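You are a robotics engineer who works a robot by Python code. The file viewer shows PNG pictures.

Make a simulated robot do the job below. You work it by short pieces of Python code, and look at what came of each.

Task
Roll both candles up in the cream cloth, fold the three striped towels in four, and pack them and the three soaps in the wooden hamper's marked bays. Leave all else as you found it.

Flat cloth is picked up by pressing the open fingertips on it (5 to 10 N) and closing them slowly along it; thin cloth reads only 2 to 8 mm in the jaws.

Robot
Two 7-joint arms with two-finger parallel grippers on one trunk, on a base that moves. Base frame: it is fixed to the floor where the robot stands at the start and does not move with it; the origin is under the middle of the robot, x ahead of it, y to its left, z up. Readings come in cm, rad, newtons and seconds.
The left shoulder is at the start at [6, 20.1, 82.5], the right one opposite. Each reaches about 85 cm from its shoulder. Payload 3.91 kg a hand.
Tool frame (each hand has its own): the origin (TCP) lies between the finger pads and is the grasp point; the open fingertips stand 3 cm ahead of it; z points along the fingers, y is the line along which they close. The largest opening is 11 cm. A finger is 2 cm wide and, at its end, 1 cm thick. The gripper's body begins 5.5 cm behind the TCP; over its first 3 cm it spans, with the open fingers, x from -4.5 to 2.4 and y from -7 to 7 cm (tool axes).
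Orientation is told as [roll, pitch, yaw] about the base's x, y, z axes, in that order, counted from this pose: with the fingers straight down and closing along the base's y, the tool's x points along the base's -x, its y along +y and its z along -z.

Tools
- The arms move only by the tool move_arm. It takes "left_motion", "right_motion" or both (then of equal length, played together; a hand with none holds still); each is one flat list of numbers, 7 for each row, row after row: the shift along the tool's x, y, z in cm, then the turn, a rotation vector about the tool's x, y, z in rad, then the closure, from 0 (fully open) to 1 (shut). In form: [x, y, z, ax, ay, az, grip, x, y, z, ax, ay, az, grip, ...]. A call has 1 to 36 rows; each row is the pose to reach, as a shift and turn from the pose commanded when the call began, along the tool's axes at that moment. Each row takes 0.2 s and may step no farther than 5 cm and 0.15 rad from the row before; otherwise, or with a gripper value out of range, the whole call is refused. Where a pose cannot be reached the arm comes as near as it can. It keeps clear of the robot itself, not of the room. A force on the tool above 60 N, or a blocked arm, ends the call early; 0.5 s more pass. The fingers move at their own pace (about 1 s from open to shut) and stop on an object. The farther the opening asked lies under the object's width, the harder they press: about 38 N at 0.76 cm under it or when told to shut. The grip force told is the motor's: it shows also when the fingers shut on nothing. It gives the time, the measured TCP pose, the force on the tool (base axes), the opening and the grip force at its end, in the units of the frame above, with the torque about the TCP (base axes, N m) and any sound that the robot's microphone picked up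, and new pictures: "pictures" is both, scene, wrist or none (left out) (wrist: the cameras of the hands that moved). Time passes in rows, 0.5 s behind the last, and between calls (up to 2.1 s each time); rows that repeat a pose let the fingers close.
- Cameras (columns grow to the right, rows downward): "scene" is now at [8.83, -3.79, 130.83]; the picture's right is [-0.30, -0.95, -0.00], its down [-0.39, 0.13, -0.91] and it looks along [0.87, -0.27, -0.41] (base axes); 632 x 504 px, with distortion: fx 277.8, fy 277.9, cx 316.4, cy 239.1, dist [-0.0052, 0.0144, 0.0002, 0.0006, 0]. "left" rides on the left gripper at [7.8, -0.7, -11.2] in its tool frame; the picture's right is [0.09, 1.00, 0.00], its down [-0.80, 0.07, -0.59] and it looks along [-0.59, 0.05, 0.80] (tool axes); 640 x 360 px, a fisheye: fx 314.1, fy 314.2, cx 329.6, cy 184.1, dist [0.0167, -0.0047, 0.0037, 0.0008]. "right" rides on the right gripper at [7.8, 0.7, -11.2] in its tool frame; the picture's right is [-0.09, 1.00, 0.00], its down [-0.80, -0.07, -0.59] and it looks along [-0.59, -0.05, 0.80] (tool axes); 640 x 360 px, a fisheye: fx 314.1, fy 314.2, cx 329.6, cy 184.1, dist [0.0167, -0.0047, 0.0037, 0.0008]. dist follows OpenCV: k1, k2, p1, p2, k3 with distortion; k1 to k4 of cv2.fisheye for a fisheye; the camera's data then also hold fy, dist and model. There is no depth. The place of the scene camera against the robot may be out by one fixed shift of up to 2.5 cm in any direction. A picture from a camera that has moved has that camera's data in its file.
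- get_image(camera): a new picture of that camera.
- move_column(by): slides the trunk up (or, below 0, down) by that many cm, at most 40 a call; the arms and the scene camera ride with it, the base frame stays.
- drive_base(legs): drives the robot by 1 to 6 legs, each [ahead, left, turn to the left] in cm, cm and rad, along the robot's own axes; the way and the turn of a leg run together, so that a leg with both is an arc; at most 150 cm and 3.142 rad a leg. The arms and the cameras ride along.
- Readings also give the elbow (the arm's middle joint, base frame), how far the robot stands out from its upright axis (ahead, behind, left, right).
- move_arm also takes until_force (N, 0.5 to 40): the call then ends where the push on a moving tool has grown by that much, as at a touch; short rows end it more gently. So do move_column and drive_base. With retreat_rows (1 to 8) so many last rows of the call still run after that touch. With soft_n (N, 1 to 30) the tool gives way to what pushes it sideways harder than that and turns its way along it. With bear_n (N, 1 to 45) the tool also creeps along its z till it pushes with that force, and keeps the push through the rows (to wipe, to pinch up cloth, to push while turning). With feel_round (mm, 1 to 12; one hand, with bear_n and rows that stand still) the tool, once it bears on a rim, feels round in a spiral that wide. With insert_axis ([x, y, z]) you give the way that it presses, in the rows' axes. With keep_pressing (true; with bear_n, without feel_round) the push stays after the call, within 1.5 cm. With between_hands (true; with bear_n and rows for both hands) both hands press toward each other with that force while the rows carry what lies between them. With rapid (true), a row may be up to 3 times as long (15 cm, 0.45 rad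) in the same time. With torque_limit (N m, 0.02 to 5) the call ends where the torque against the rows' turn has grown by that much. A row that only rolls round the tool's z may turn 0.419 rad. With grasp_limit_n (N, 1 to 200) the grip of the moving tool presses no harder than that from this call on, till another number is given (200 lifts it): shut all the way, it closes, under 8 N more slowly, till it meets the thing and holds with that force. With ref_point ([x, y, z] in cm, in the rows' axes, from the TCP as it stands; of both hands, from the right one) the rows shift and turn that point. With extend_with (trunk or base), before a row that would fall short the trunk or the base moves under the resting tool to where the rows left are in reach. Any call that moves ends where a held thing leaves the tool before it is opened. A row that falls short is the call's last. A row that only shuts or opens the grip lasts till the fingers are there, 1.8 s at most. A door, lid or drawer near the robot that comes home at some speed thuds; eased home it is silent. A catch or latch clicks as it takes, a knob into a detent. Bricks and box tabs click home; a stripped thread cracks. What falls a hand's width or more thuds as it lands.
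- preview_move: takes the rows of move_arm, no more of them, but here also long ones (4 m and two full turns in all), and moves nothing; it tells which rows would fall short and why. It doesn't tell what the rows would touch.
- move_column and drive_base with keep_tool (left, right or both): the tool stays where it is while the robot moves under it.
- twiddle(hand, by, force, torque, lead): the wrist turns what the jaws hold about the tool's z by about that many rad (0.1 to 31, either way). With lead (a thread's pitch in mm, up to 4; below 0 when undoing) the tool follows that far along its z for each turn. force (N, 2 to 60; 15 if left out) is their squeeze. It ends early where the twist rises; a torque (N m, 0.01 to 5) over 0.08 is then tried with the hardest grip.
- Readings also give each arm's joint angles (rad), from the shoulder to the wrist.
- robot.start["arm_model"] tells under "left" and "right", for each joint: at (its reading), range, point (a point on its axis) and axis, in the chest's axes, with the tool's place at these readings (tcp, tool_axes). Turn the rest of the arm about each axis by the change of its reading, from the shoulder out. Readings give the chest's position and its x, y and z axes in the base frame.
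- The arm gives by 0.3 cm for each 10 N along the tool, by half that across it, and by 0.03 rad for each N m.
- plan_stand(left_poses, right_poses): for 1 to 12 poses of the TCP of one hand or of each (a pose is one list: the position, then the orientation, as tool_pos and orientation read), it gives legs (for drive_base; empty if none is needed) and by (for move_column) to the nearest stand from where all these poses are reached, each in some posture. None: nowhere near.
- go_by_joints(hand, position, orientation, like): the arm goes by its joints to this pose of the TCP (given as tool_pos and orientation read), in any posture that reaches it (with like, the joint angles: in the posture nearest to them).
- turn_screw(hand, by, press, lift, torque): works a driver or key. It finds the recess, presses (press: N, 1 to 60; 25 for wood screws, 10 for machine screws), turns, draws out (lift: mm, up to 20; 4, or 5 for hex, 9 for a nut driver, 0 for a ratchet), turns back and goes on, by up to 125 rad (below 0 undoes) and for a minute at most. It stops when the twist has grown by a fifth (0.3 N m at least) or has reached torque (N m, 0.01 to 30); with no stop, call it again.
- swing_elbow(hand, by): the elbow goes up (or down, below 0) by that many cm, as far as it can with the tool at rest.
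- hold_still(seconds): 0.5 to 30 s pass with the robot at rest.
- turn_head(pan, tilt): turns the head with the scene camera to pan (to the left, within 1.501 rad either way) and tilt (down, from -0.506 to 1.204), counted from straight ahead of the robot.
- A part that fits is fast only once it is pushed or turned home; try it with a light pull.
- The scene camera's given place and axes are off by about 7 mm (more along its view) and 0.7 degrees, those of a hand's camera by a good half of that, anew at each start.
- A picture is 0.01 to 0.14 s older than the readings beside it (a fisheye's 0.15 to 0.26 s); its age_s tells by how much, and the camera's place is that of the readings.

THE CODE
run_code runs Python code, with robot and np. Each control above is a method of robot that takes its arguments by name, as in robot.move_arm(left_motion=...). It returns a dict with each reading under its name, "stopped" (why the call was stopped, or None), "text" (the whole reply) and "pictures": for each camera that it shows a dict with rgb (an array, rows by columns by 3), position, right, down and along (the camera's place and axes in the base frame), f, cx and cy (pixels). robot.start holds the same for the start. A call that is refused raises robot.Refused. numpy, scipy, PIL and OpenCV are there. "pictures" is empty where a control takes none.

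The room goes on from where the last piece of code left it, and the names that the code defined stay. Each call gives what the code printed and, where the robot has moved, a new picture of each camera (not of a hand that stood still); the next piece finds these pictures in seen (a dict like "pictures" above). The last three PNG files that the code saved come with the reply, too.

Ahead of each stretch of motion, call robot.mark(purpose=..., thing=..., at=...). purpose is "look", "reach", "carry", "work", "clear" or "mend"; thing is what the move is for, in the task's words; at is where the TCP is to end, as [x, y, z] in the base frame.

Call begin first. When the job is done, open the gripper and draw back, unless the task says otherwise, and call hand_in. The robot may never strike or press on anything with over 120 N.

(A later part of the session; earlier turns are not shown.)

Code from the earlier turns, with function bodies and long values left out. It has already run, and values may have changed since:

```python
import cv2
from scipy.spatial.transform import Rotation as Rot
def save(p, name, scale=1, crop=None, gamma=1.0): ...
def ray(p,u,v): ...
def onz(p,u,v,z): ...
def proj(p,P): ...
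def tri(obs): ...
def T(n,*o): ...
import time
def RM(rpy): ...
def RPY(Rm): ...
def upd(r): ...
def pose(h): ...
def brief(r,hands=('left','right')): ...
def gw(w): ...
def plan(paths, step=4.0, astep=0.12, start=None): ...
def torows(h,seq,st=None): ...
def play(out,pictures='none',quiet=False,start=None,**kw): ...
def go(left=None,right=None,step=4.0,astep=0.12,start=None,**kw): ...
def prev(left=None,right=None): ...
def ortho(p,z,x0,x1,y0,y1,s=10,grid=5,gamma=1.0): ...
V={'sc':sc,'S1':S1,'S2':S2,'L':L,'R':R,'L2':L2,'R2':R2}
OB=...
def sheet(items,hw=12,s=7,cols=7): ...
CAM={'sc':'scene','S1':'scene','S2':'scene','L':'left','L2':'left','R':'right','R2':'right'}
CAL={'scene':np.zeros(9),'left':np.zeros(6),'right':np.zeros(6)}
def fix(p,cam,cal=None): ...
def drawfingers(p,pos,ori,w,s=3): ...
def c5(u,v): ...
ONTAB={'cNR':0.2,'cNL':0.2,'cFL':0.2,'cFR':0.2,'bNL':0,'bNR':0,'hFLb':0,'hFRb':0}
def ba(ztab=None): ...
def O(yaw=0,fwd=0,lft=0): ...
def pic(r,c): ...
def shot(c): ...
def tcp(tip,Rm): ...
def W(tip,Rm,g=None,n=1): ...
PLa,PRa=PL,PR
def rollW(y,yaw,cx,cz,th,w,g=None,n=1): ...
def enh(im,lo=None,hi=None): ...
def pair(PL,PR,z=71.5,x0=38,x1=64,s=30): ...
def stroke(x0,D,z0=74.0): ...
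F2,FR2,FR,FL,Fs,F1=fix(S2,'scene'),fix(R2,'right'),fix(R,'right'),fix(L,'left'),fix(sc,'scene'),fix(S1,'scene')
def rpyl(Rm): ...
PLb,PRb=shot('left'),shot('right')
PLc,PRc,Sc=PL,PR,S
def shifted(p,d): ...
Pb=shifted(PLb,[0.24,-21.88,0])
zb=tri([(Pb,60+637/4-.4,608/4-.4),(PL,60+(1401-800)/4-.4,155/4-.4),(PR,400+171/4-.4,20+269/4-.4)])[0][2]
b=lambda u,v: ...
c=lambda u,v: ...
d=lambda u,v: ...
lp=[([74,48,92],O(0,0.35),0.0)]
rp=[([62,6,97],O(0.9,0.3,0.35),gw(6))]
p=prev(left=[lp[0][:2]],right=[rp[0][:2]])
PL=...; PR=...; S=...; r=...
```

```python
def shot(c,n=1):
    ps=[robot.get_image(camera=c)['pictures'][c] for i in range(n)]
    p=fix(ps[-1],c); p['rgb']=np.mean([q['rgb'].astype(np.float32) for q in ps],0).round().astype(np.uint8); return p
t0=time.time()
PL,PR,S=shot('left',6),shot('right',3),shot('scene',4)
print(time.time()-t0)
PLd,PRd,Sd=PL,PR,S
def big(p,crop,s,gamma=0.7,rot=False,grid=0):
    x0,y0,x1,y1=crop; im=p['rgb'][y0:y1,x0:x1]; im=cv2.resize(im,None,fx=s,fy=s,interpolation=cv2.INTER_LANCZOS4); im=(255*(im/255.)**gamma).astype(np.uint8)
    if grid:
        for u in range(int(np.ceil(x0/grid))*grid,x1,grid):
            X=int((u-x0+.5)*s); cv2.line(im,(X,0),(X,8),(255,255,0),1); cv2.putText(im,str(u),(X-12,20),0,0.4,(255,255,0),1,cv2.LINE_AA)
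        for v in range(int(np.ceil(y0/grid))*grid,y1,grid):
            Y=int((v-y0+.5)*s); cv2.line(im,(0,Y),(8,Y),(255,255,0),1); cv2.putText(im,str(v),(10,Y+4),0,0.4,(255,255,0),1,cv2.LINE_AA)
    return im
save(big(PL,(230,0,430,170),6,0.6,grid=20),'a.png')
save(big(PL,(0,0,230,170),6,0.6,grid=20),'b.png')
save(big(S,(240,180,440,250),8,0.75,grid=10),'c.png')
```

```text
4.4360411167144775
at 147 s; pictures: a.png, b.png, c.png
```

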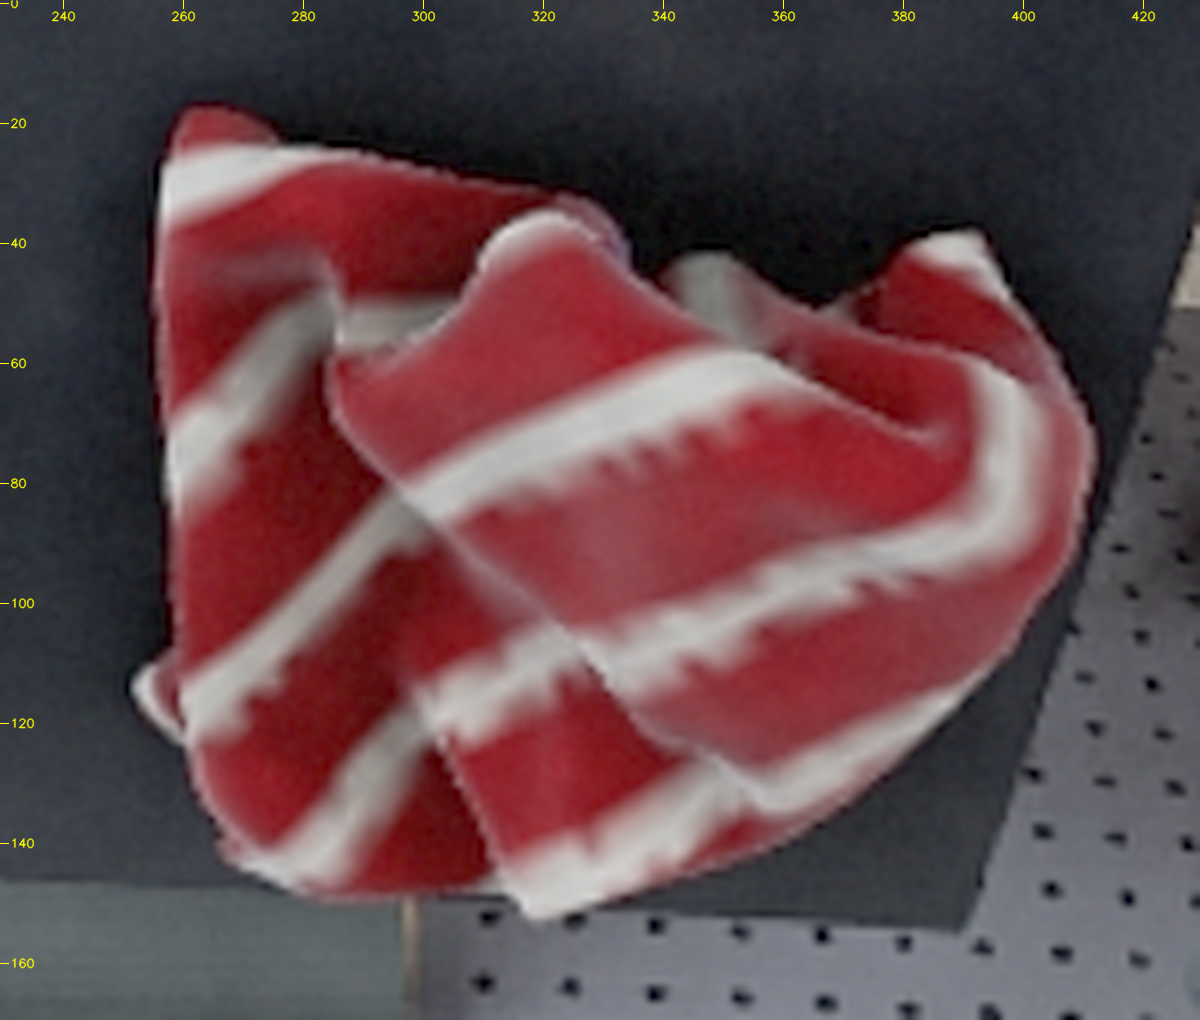

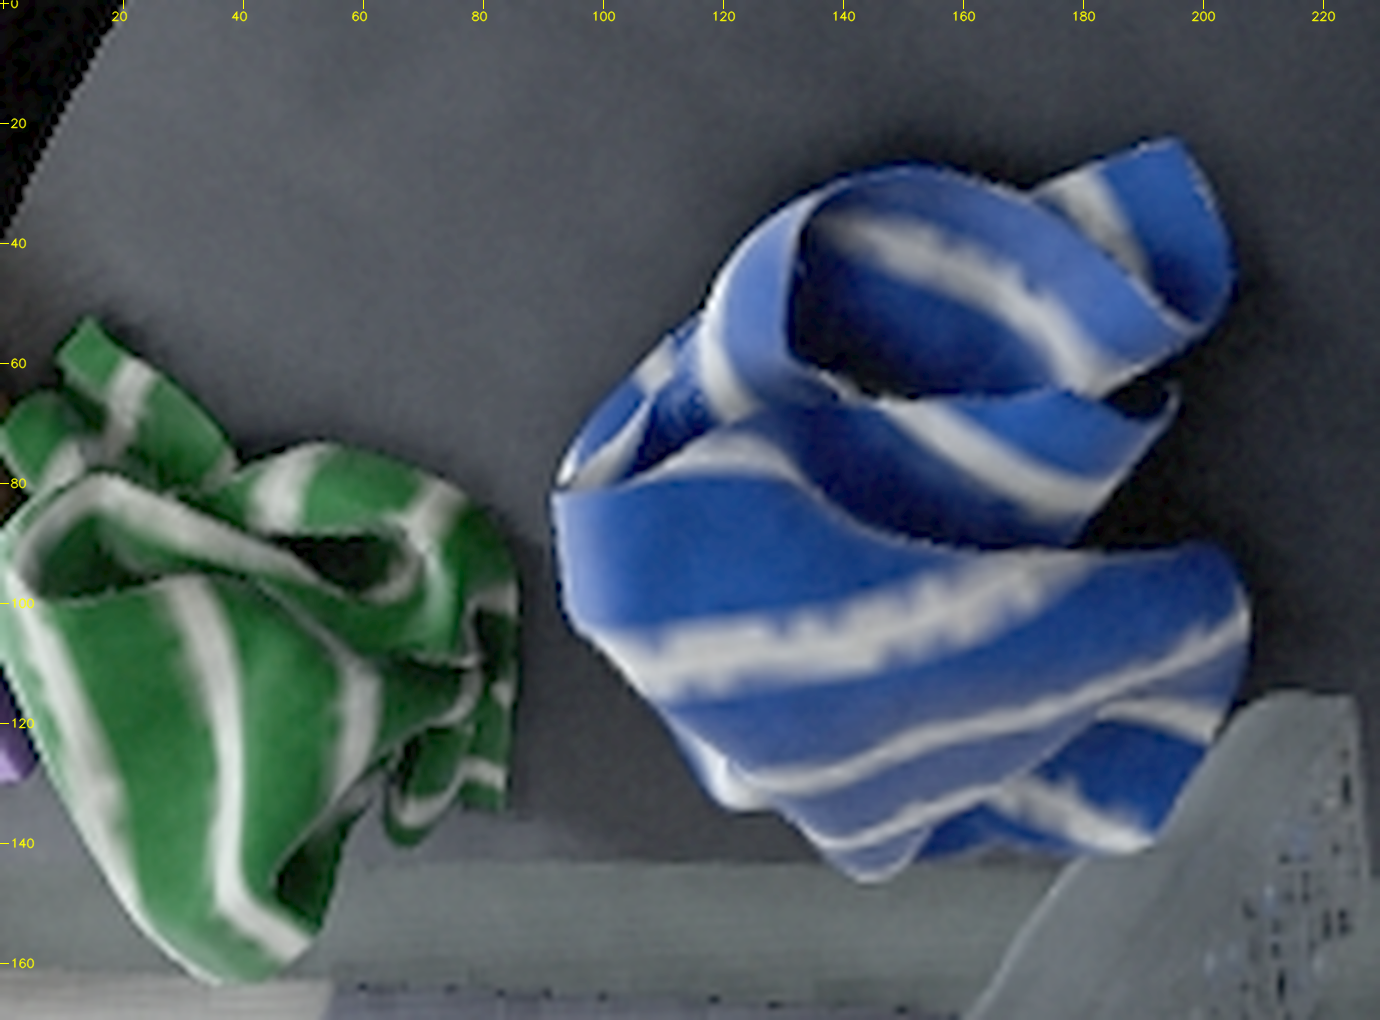

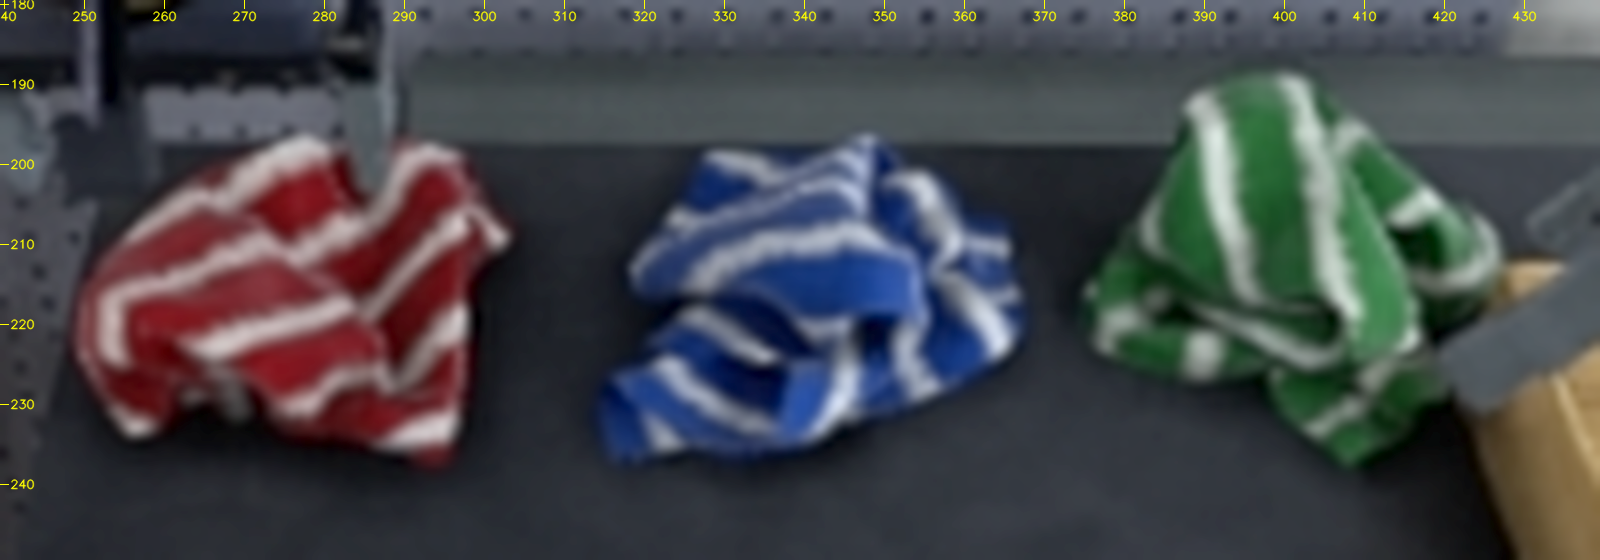

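```python
save(big(PRd,(210,90,370,180),8,0.8,grid=10),'a.png')
save(big(PRa,(70,0,190,160),6,0.8,grid=10),'b.png')
save(big(PRb,(0,80,120,230),6,0.8,grid=10),'c.png')
```

```text
at 147 s; pictures: a.png, b.png, c.png
```

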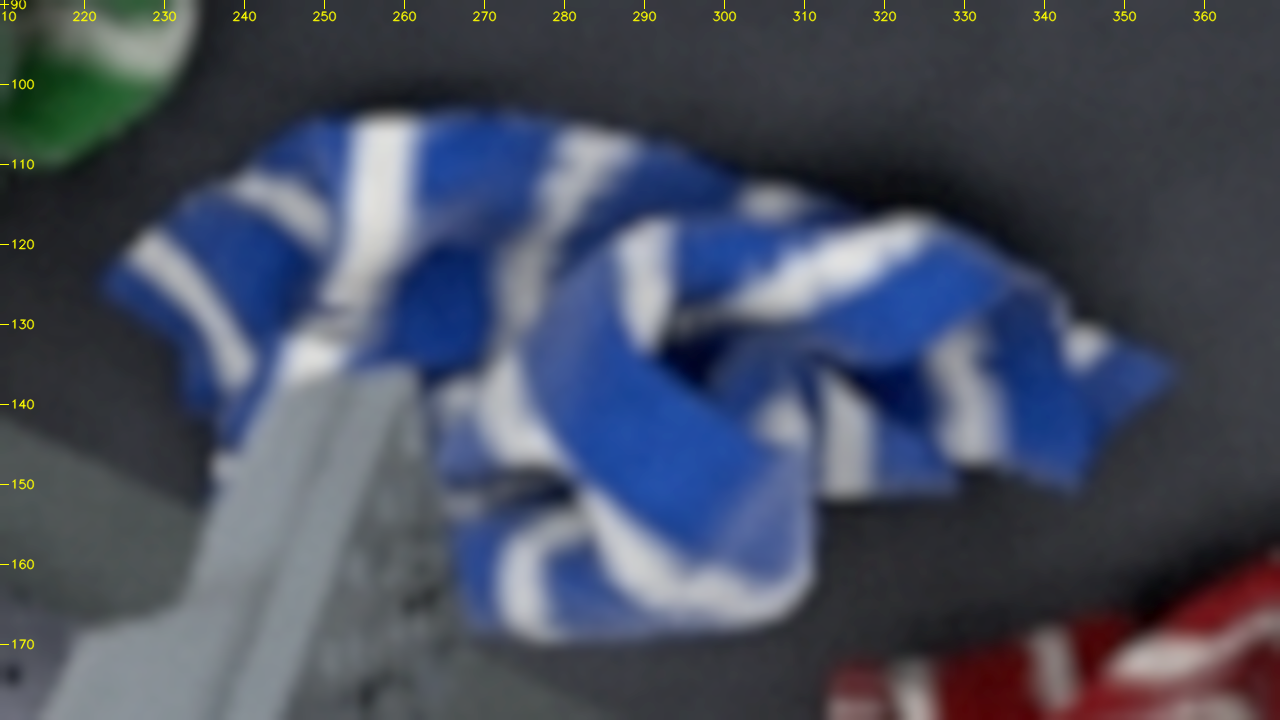

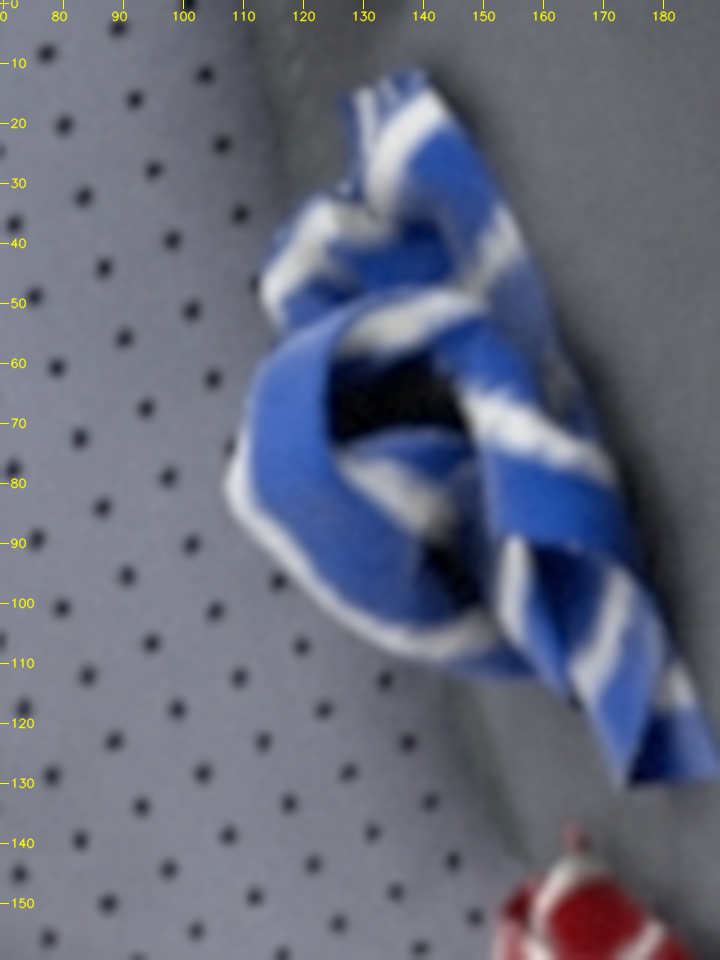

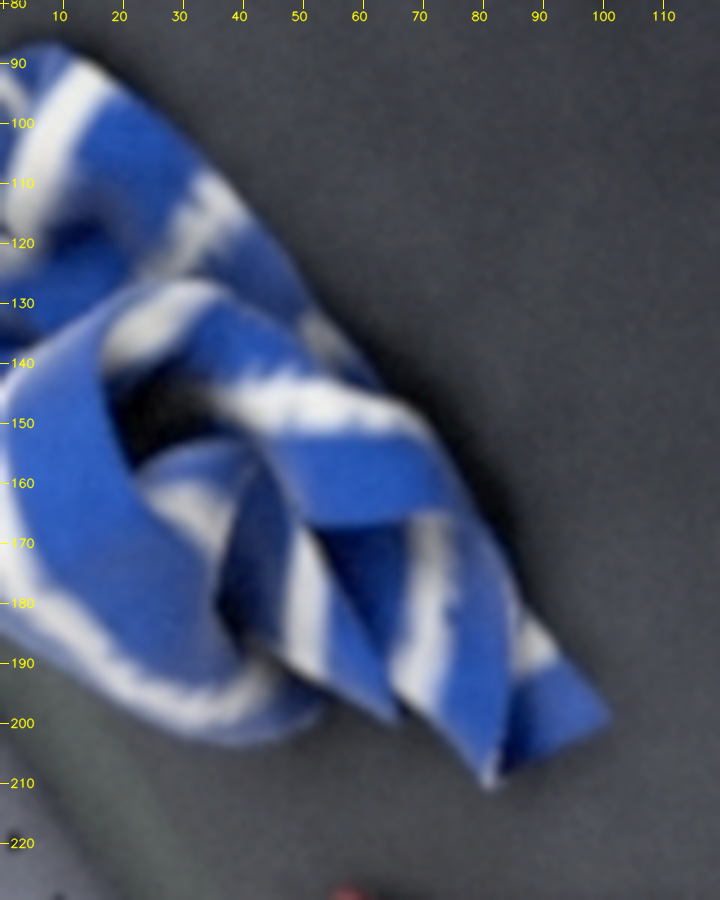

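```python
T('C1',(PLd,196,22.5),(PRd,356.5,135.5),(PRb,101,199),(Sd,316,237.5))
T('turn',(PLd,201,53),(PRd,344,151),(PRb,81,211),(PRa,173.5,130.5))
T('C2',(PLd,195,63),(PRd,329,151),(PRb,65,200),(PRa,165.5,117))
T('C1 stripe',(PLd,176,29.5),(PRd,344,130),(PRb,89,184))
T('arc stripe',(PLd,181,65),(PRd,331,148),(PRb,68,196))
T('C2 stripe',(PLd,181,85),(PRd,315,152),(PRb,50,191))
T('red tip',(PLd,263,17),(Sd,294.5,237.5),(F2,215+410/8,165+436/8))
T('red left tip',(PLd,390,38),(Sd,256,234),(F2,215+135/8,165+413/8))
T('red top',(PLd,320,152),(Sd,279,196.5),(F2,215+305/8,165+135/8))
T('green corner',(PLd,14.5,52.5),(Sd,408,237.5),(PRd,519/2.5,65/2.5))
T('green top',(PLd,38,163),(Sd,397,189),(PRd,420/2.5,373/2.5))
```

```text
C1 [78.08 33.85 70.93] [0.23, 0.34, 0.13, 0.52]
turn [81.3  34.33 72.69] [0.16, 0.23, 0.21, 0.14]
C2 [83.42 32.72 72.4 ] [0.7, 0.32, 0.08, 0.37]
C1 stripe [78.94 31.33 71.03] [0.12, 0.17, 0.27]
arc stripe [82.4  31.88 72.78] [0.23, 0.16, 0.37]
C2 stripe [85.48 30.97 72.74] [0.1, 0.14, 0.21]
red tip [77.77 41.08 70.36] [0.27, 0.02, 0.28]
red left tip [79.64 54.32 69.64] [0.07, 0.19, 0.15]
red top [94.63 47.94 74.08] [0.16, 0.31, 0.21]
green corner [78.32  3.23 71.09] [0.65, 0.5, 0.26]
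green top [90.97  7.29 81.3 ] [0.53, 0.71, 0.37]
at 147 s; pictures: none, as the robot has not moved
```

```python
def unfix(q,cam):
    c=CAL[cam]; p=dict(q); M2=np.stack([q['right'],q['down'],q['along']],1); M=M2@Rot.from_rotvec(c[3:6]).as_matrix().T
    p['position']=np.array(q['position'])-M@c[:3]-(c[6:9] if cam=='scene' else 0); p['right'],p['down'],p['along']=M.T; return p
for n,q,c in (('Lc',PLc,'left'),('Rc',PRc,'right'),('Sc',Sc,'scene'),('Ld',PLd,'left'),('Rd',PRd,'right'),('Sd',Sd,'scene')):
    V[n]=unfix(q,c); CAM[n]=c
FV={v:fix(V[v],CAM[v]) for v in V}
PTS={'bNL':[38.19,57.47,71.0],'bFL':[97.5,57.7,71.0],'tFL':[105,43,69.3],'hFLt':[41.6,-3.8,77.9],'hFRt':[43,-38.7,77.85],'hBRt':[83.8,-37.3,77.9],'hBLt':[82.2,-2.7,77.9],'hFLb':[41.64,-3.84,71.04],'hFRb':[42.84,-38.66,71.0],'div':[54.85,-26,75.7],'divB':[82.4,-25.1,75.7]}
items=[]
for k,P in PTS.items():
    for v in ('S2','Sc','Sd','Lc','Rc','Ld','Rd'):
        uv=proj(FV[v],P)[0]; h,w=FV[v]['rgb'].shape[:2]
        if 0<uv[0]<w and 0<uv[1]<(h if v[0]=='S' else 235): items.append((k+' '+v,FV[v],uv))
print([(n,np.round(uv,1).tolist()) for n,_,uv in items])
save(sheet(items,12,7,9),'a.png')
```

```text
[('bNL S2', [184.2, 321.8]), ('bNL Sc', [99.3, 321.2]), ('bNL Sd', [215.4, 357.4]), ('bNL Rd', [586.9, 120.3]), ('bFL S2', [231.9, 183.4]), ('bFL Sc', [177.6, 182.7]), ('bFL Sd', [254.2, 197.6]), ('bFL Ld', [385.6, 152.9]), ('bFL Rd', [350.4, 205.9]), ('tFL S2', [271.0, 176.3]), ('tFL Sc', [219.4, 175.6]), ('tFL Sd', [294.2, 189.3]), ('tFL Ld', [287.2, 165.7]), ('tFL Rd', [289.2, 189.5]), ('hFLt S2', [423.3, 299.7]), ('hFLt Sc', [335.0, 299.0]), ('hFLt Sd', [479.4, 335.2]), ('hFLt Lc', [244.6, 25.2]), ('hFRt S2', [561.6, 297.0]), ('hFRt Sc', [473.2, 296.0]), ('hFRt Rc', [408.1, 29.3]), ('hBRt S2', [489.5, 193.9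]), ('hBRt Sc', [426.8, 193.2]), ('hBRt Sd', [533.3, 211.1]), ('hBRt Rc', [15.0, 107.2]), ('hBLt S2', [391.4, 195.8]), ('hBLt Sc', [328.1, 195.1]), ('hBLt Sd', [428.4, 213.4]), ('hBLt Lc', [638.0, 106.5]), ('hBLt Rd', [130.8, 56.6]), ('hFLb S2', [416.0, 312.5]), ('hFLb Sc', [333.8, 311.8]), ('hFLb Sd', [467.2, 346.4]), ('hFLb Lc', [263.0, 15.3]), ('hFRb S2', [544.8, 310.5]), ('hFRb Sc', [462.5, 309.6]), ('hFRb Sd', [610.3, 345.1]), ('hFRb Rc', [393.0, 19.2]), ('div S2', [487.2, 263.5]), ('div Sc', [410.5, 262.9]), ('div Sd', [541.4, 291.1]), ('div Rc', [272.3, 165.4]), ('divB S2', [453.5, 201.0]), ('divB Sc', [391.3, 200.3]), ('divB Sd', [494.2, 218.5]), ('divB Rc', [72.2, 183.6])]
at 147 s; pictures: a.png
```

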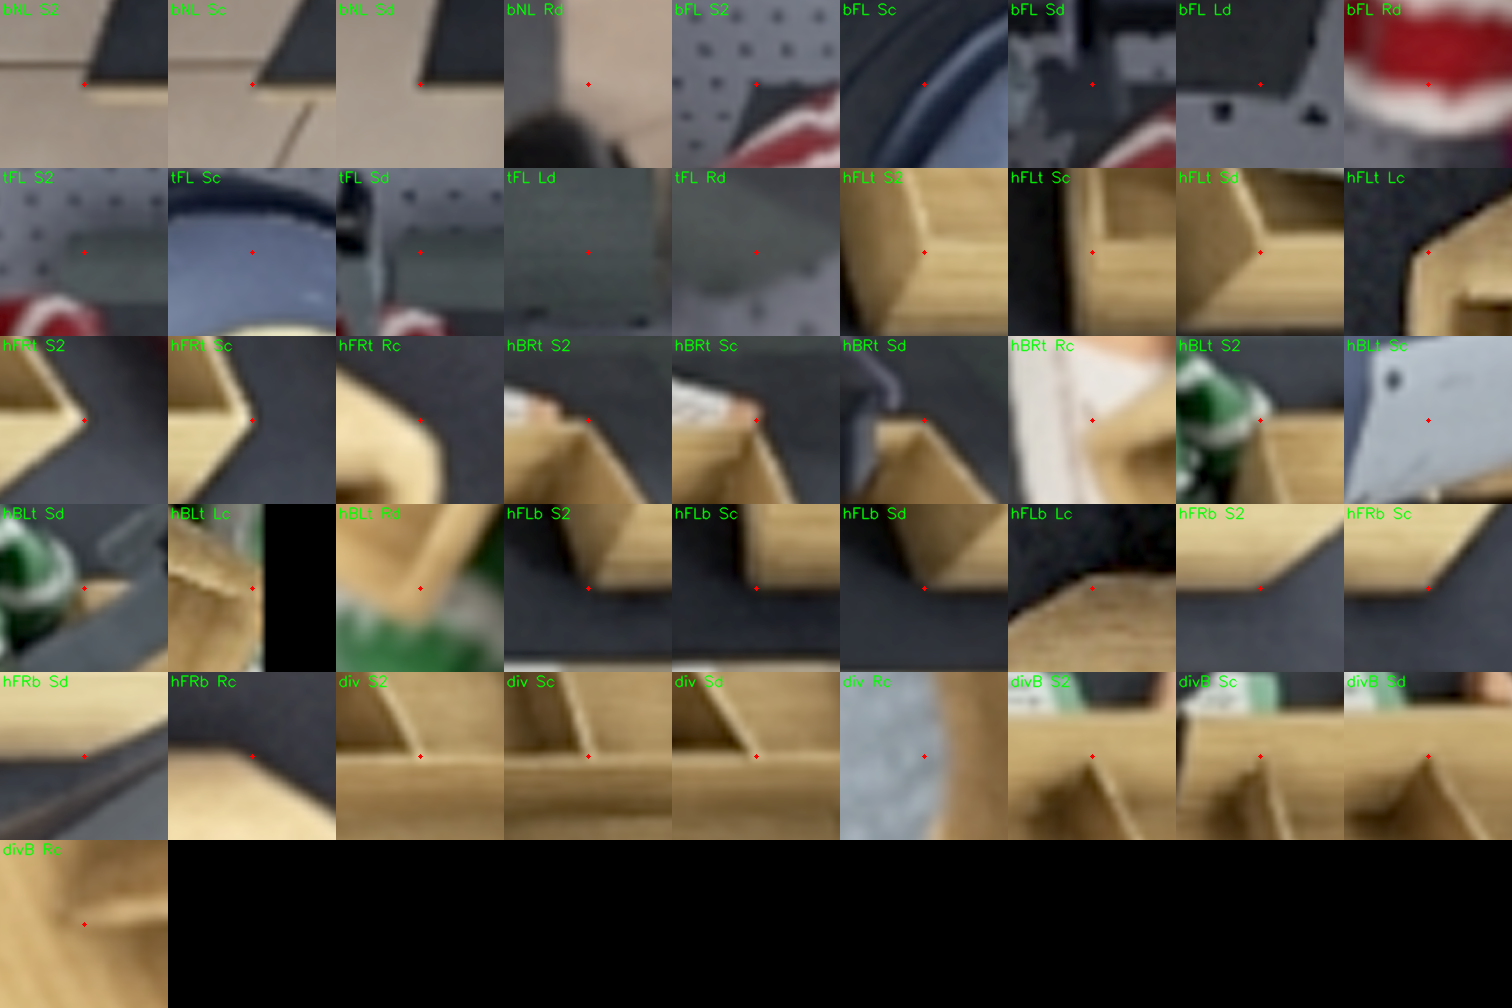

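```python
OB['bFL']={'S2':(231.2,183.6),'Ld':(389.6,154.5)}; ONTAB['bFL']=0
OB['hBLt'].update({'Rd':(130.3,61.2),'Sd':(427.6,213.0),'S2':(391.2,195.2)})
OB['hBRt'].update({'Rc':(14,110.5),'Sc':(426.6,193.5),'Sd':(533.3,211.3),'S2':(489.5,194.2)})
OB['hFRt'].update({'Rc':(410.8,32),'Sc':(473.2,296)})
OB['divB']={'Rc':(70.5,183),'S2':(453.3,201.8),'Sc':(391.4,201),'Sd':(494.2,218.7)}
OB['bNL'].update({'Sc':(99.9,321.2),'Sd':(215.4,357.5)})
OB['hFLb'].update({'Sc':(333,312),'Sd':(467.2,346.4),'Lc':(263,13.3)})
OB['hFRb'].update({'Sc':(462.5,309.8),'Sd':(610.3,345.1),'Rc':(391,18.8)})
OB['C1']={'Ld':(196,22.5),'Rd':(356.5,135.5),'Sd':(316,237.5)}; ONTAB['C1']=0.3
OB['pBL']={'Lc':c(1056,280),'Rc':b(332,748),'S2':d(470,103)}
OB['gBR']={'Lc':c(853,611),'Rc':b(126,412),'S2':d(777,95)}
old={n:(unfix(q,cam),cam) for n,q,cam in (('PRa',PRa,'right'),('PRb',PRb,'right'))}
ZT=ba(71.22)
FV={v:fix(V[v],CAM[v]) for v in V}
PLd,PRd,Sd,F2=FV['Ld'],FV['Rd'],FV['Sd'],FV['S2']; PRb=fix(*old['PRb'])
T('C1',(PLd,196,22.5),(PRd,356.5,135.5),(PRb,101,199),(Sd,316,237.5))
T('turn',(PLd,201,53),(PRd,344,151),(PRb,81,211))
T('C2',(PLd,195,63),(PRd,329,151),(PRb,65,200))
T('red tip',(PLd,263,17),(Sd,294.5,237.5),(F2,215+410/8,165+436/8))
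T('red left tip',(PLd,390,38),(Sd,256,234),(F2,215+135/8,165+413/8))
T('green corner',(PLd,14.5,52.5),(Sd,408,237.5),(PRd,519/2.5,65/2.5))
```

```text
Traceback (most recent call last):
  File "code49", line 10, in <module>
    OB['pBL']={'Lc':c(1056,280),'Rc':b(332,748),'S2':d(470,103)}
                    ~^^^^^^^^^^
TypeError: 'str' object is not callable
at 147 s; pictures: none, as the robot has not moved
```

```python
_b=lambda u,v:(u/4-.4,60+v/4-.4); _c=lambda u,v:(500+(u-560)/4-.4,90+v/4-.4); _d=lambda u,v:(340+u/7-.4,175+v/7-.4)
OB['pBL']={'Lc':_c(1056,280),'Rc':_b(332,748),'S2':_d(470,103)}
OB['gBR']={'Lc':_c(853,611),'Rc':_b(126,412),'S2':_d(777,95)}
rawRb=unfix(PRb,'right')
ZT=ba(71.22)
FV={v:fix(V[v],CAM[v]) for v in V}
PLd,PRd,Sd,F2=FV['Ld'],FV['Rd'],FV['Sd'],FV['S2']; PRb=fix(rawRb,'right')
T('C1',(PLd,196,22.5),(PRd,356.5,135.5),(PRb,101,199),(Sd,316,237.5))
T('turn',(PLd,201,53),(PRd,344,151),(PRb,81,211))
T('C2',(PLd,195,63),(PRd,329,151),(PRb,65,200))
T('red tip',(PLd,263,17),(Sd,294.5,237.5),(F2,215+410/8,165+436/8))
T('red left tip',(PLd,390,38),(Sd,256,234),(F2,215+135/8,165+413/8))
T('green corner',(PLd,14.5,52.5),(Sd,408,237.5),(PRd,519/2.5,65/2.5))
save(np.hstack([ortho(PLd,71.4,72,92,22,40,35,1,0.6),ortho(PRb,71.4,72,92,22,40,35,1,0.8)]),'a.png')
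```

```text
rms 0.725316137062038 zt 71.01526482581417
scene [-0.09  0.2  -0.5 ] [ 0.97 -0.25 -0.51] [-0.8   0.67  0.46]
left [-0.14 -0.02 -0.07] [-0.54  0.25  0.02] []
right [ 0.28 -0.2  -0.14] [ 0.28  0.42 -0.01] []
cNR [41.73 20.7  71.07]
cNL [41.83 47.92 71.13]
cFL [69.47 47.72 71.24]
cFR [69.13 20.08 71.26]
bNL [38.28 57.6  71.01]
bNR [ 39.07 -50.14  70.9 ]
hFLb [41.69 -3.75 71.06]
hFRb [ 42.93 -38.67  70.89]
hFRt [ 42.83 -38.55  78.08]
hBRt [ 83.58 -37.1   78.28]
hBLt [82.52 -2.49 78.14]
bFL [97.96 58.48 71.01]
divB [ 82.64 -25.23  75.64]
C1 [78.24 33.87 71.19]
pBL [ 91.52 -11.14  73.84]
gBR [ 92.3  -27.95  73.77]
C1 [78.16 33.91 70.94] [0.22, 0.26, 0.12, 0.36]
turn [81.36 34.43 72.6 ] [0.09, 0.22, 0.16]
C2 [83.52 32.9  72.18] [0.53, 0.39, 0.22]
red tip [77.68 41.18 70.81] [0.2, 0.04, 0.23]
red left tip [79.27 54.24 70.46] [0.07, 0.21, 0.15]
green corner [78.45  3.26 71.04] [0.63, 0.4, 0.37]
at 147 s; pictures: a.png
```

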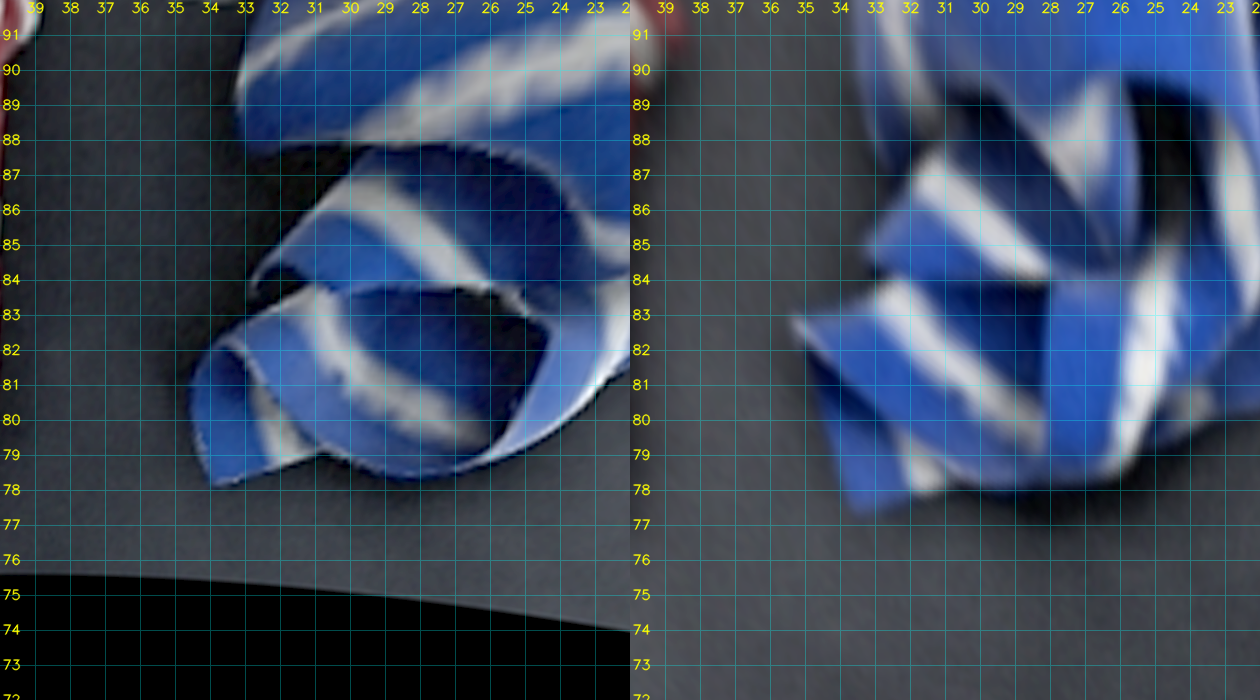

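```python
def dens(c,n=20):
    c=np.array(c,float); return np.vstack([np.linspace(c[i],c[i+1],n,endpoint=False) for i in range(len(c)-1)]+[c[-1:]])
def curve3(pa,ca,pb,cb):
    cb=dens(cb); out=[]
    for u,v in ca:
        res=[tri([(pa,u,v),(pb,*q)]) for q in cb]
        e=[np.linalg.norm(np.cross(X-pa['position'],ray(pa,u,v))) for X,_ in res]
        i=int(np.argmin(e)); print((u,v),res[i][0],round(e[i],2),cb[i]); out.append(res[i][0])
    return out
_=curve3(PRd,[(344,151),(344,140),(341,128),(337,126),(330,131),(322,134)],PLd,[(201,53),(190,46),(180,38),(170,32),(160,28.5),(150,27),(140,30),(134,35),(131,45),(131,56)])
```

```text
(344, 151) [77.68 29.17 77.03] 0.01 [131.    51.05]
(344, 140) [80.01 32.47 72.09] 0.0 [184.   41.2]
(341, 128) [77.63 28.59 72.97] 0.0 [144.   28.8]
(337, 126) [79.69 30.22 70.55] 0.0 [170.5  32.3]
(330, 131) [82.46 31.71 69.37] 0.0 [190.55  46.35]
(322, 134) [79.97 26.7  74.08] 0.01 [131.   53.8]
at 147 s; pictures: none, as the robot has not moved
```

```python
robot.mark(purpose="reach",thing="blue striped towel's corner",at=[78.7,33.6,74.5])
Rg=O(0.1,0.5); tipg=np.array([80.1,33.65,71.9])
lp=[W(tipg-4.5*Rg[:,2],Rg,gw(2.8))]
p=prev(left=[lp[0][:2],W(tipg,Rg)[:2]])
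r=go(left=lp,step=3,pictures='wrist')
PL=shot('left',4)
def overlay(p,tip,Rm,w,im=None,s=1,off=(0,0),col=(255,0,0)):
    for sg in(-1,1):
        for P in ([(-1,sg*w/2,0),(1,sg*w/2,0),(1,sg*(w/2+1),0),(-1,sg*(w/2+1),0)],[(-1,sg*w/2,0),(1,sg*w/2,0),(1,sg*w/2,-3),(-1,sg*w/2,-3)]):
            uv=((proj(p,[np.array(tip)+Rm@np.array(a) for a in P])-off+.5)*s-.5).round().astype(np.int32); cv2.polylines(im,[uv],True,col,1,cv2.LINE_AA)
    return im
im=big(PL,(170,0,450,200),5,0.6,grid=20); save(overlay(PL,tipg,Rg,2.8,im,5,(170,0)),'a.png')
```

```text
every row is in reach
left pos [76.51, 33.61, 78.45] ori [-0.047, -0.497, 0.103] F [-0.7, 0.2, 0.3] w 2.78 gf 0.0 elb [41.1, 41.0, 113.2]
t 148.5 stopped None
["left joints allow a turn about the tool's z of: [4.014, -2.967]"]
at 148 s; pictures: scene, left, a.png
```

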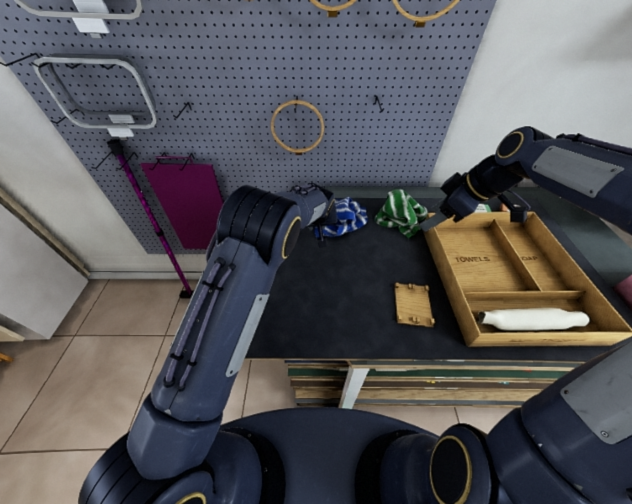

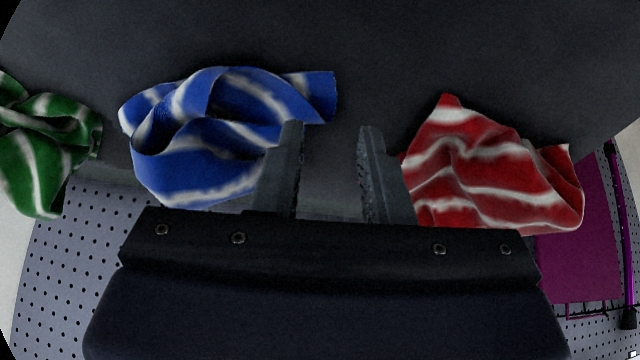

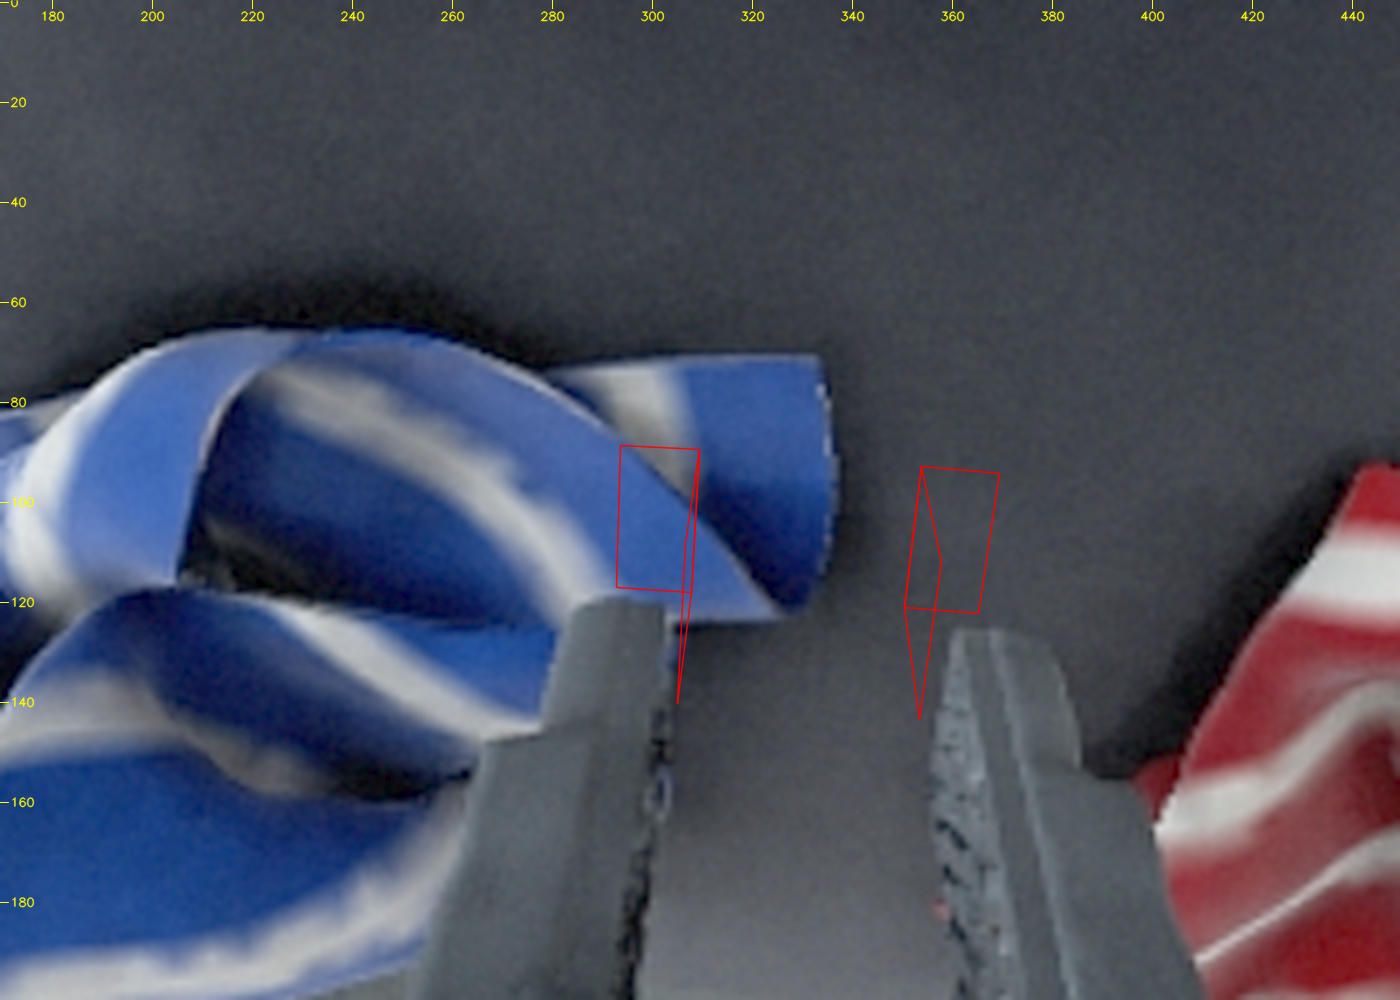

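```python
print('C1',onz(PL,333,71,71.4))
cp=onz(PL,309,80,71.45); print('contact',cp)
Rg=O(0.15,0.5); w=2.6
tipg=cp-Rg@np.array([1,-w/2,0]); print(tipg)
im=big(PL,(170,0,450,200),4,0.6,grid=20); save(overlay(PL,tipg,Rg,w,im,4,(170,0)),'a.png')
def pinch(hands,n=8,f=7,shift=None,pre=4,**kw):
    a={}
    for h in hands:
        p,Rm=pose(h); s=np.zeros(3) if shift is None else np.array(shift[h],float)
        a[h]=[(None,None,None,pre),(p+s,None,1.0,n),(None,None,1.0,1)]
    return go(bear_n=f,**a,**kw)
r=go(left=[W(tipg+[-1.8,0,1.2],Rg,gw(w),3),W(tipg+[-0.15,0,0.3],Rg,gw(w),3)])
r=go(left=[(None,None,None,5)],bear_n=6,pictures='wrist')
PL=shot('left',3); save(big(PL,(170,20,450,220),4,0.6,grid=20),'b.png')
```

```text
C1 [77.47 33.33 71.4 ]
contact [78.53 32.03 71.45]
[79.22 33.47 71.83]
left pos [77.63, 33.55, 74.71] ori [-0.089, -0.497, 0.178] F [-0.3, -0.4, 0.5] w 2.78 gf 0.0 elb [42.6, 40.4, 110.3]
t 150.0 stopped None
["left joints allow a turn about the tool's z of: [4.189, -2.967]"]
left pos [77.87, 33.55, 74.45] ori [-0.08, -0.496, 0.176] F [-3.0, 0.8, 4.8] w 2.48 gf 0.2 elb [42.8, 40.3, 109.8]
t 151.4 stopped None
["left joints allow a turn about the tool's z of: [4.189, -2.967]"]
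at 151 s; pictures: scene, left, a.png, b.png
```

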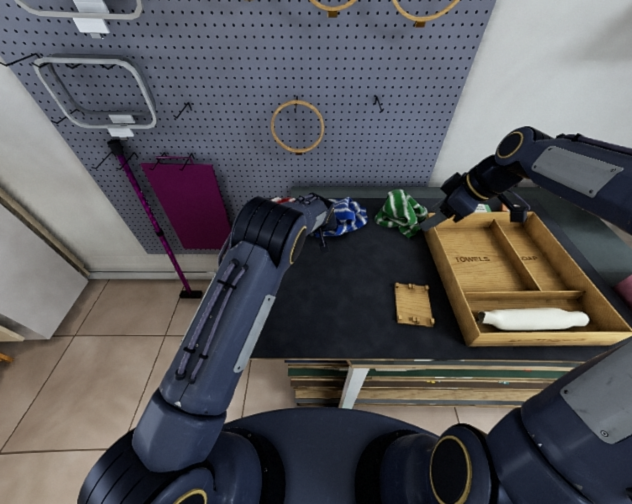

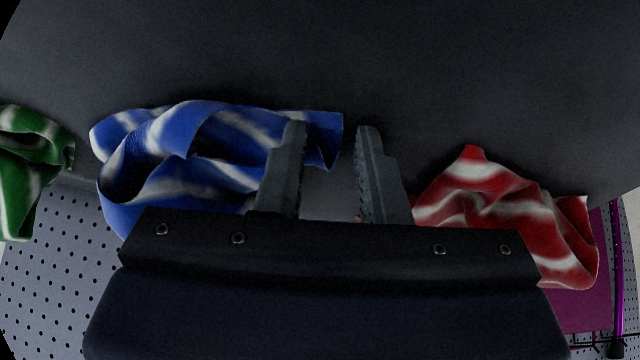

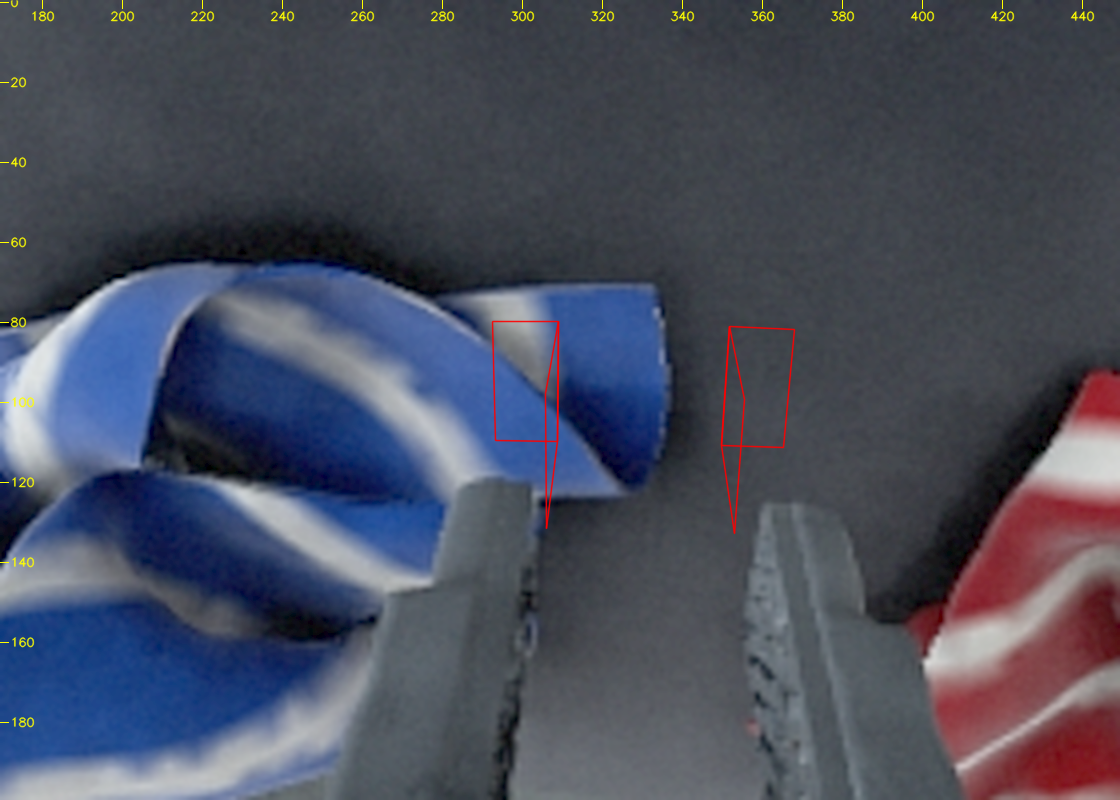

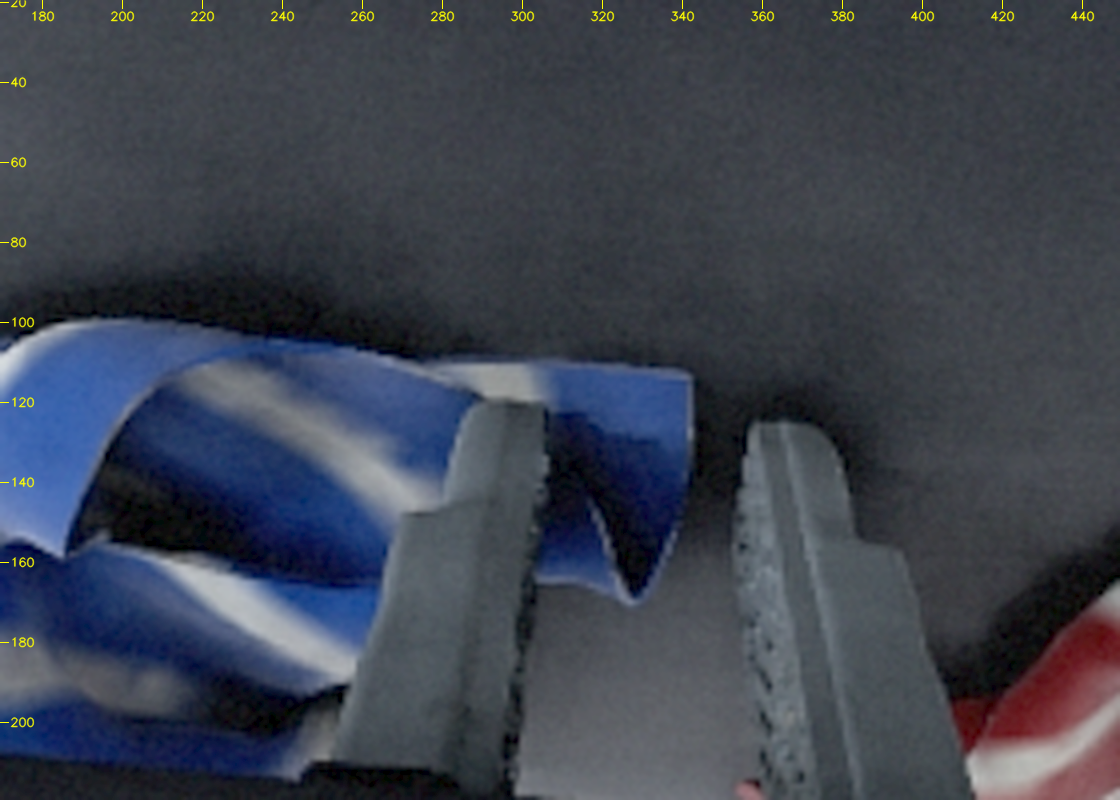

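```python
r=pinch(['left'],n=5,f=6,pre=1)
robot.mark(purpose="work",thing="blue striped towel: lift by its corner",at=[72,36,84])
p,Rm=pose('left')
r=go(left=[(p+[-1,0.5,3],None,1.0,2),(p+[-4,3,9],None,1.0,3)],pictures='both')
PL=shot('left',3); save(big(PL,(120,0,500,230),3.5,0.6,grid=20),'b.png')
PR=shot('right',2); save(big(PR,(180,40,480,240),4,0.8,grid=20),'a.png')
```

```text
left pos [77.99, 33.45, 74.43] ori [-0.089, -0.504, 0.18] F [-1.2, -0.6, 5.8] w 0.51 gf 4.2 elb [42.8, 40.3, 109.8]
t 158.6 stopped None
["left joints allow a turn about the tool's z of: [4.189, -2.967]"]
left pos [74.08, 36.54, 83.12] ori [-0.086, -0.501, 0.18] F [-0.1, -0.1, 0.4] w 0.03 gf 38.2 elb [38.3, 43.1, 117.8]
t 160.1 stopped None
["left joints allow a turn about the tool's z of: [4.189, -3.142]"]
at 160 s; pictures: scene, left, b.png, a.png
```

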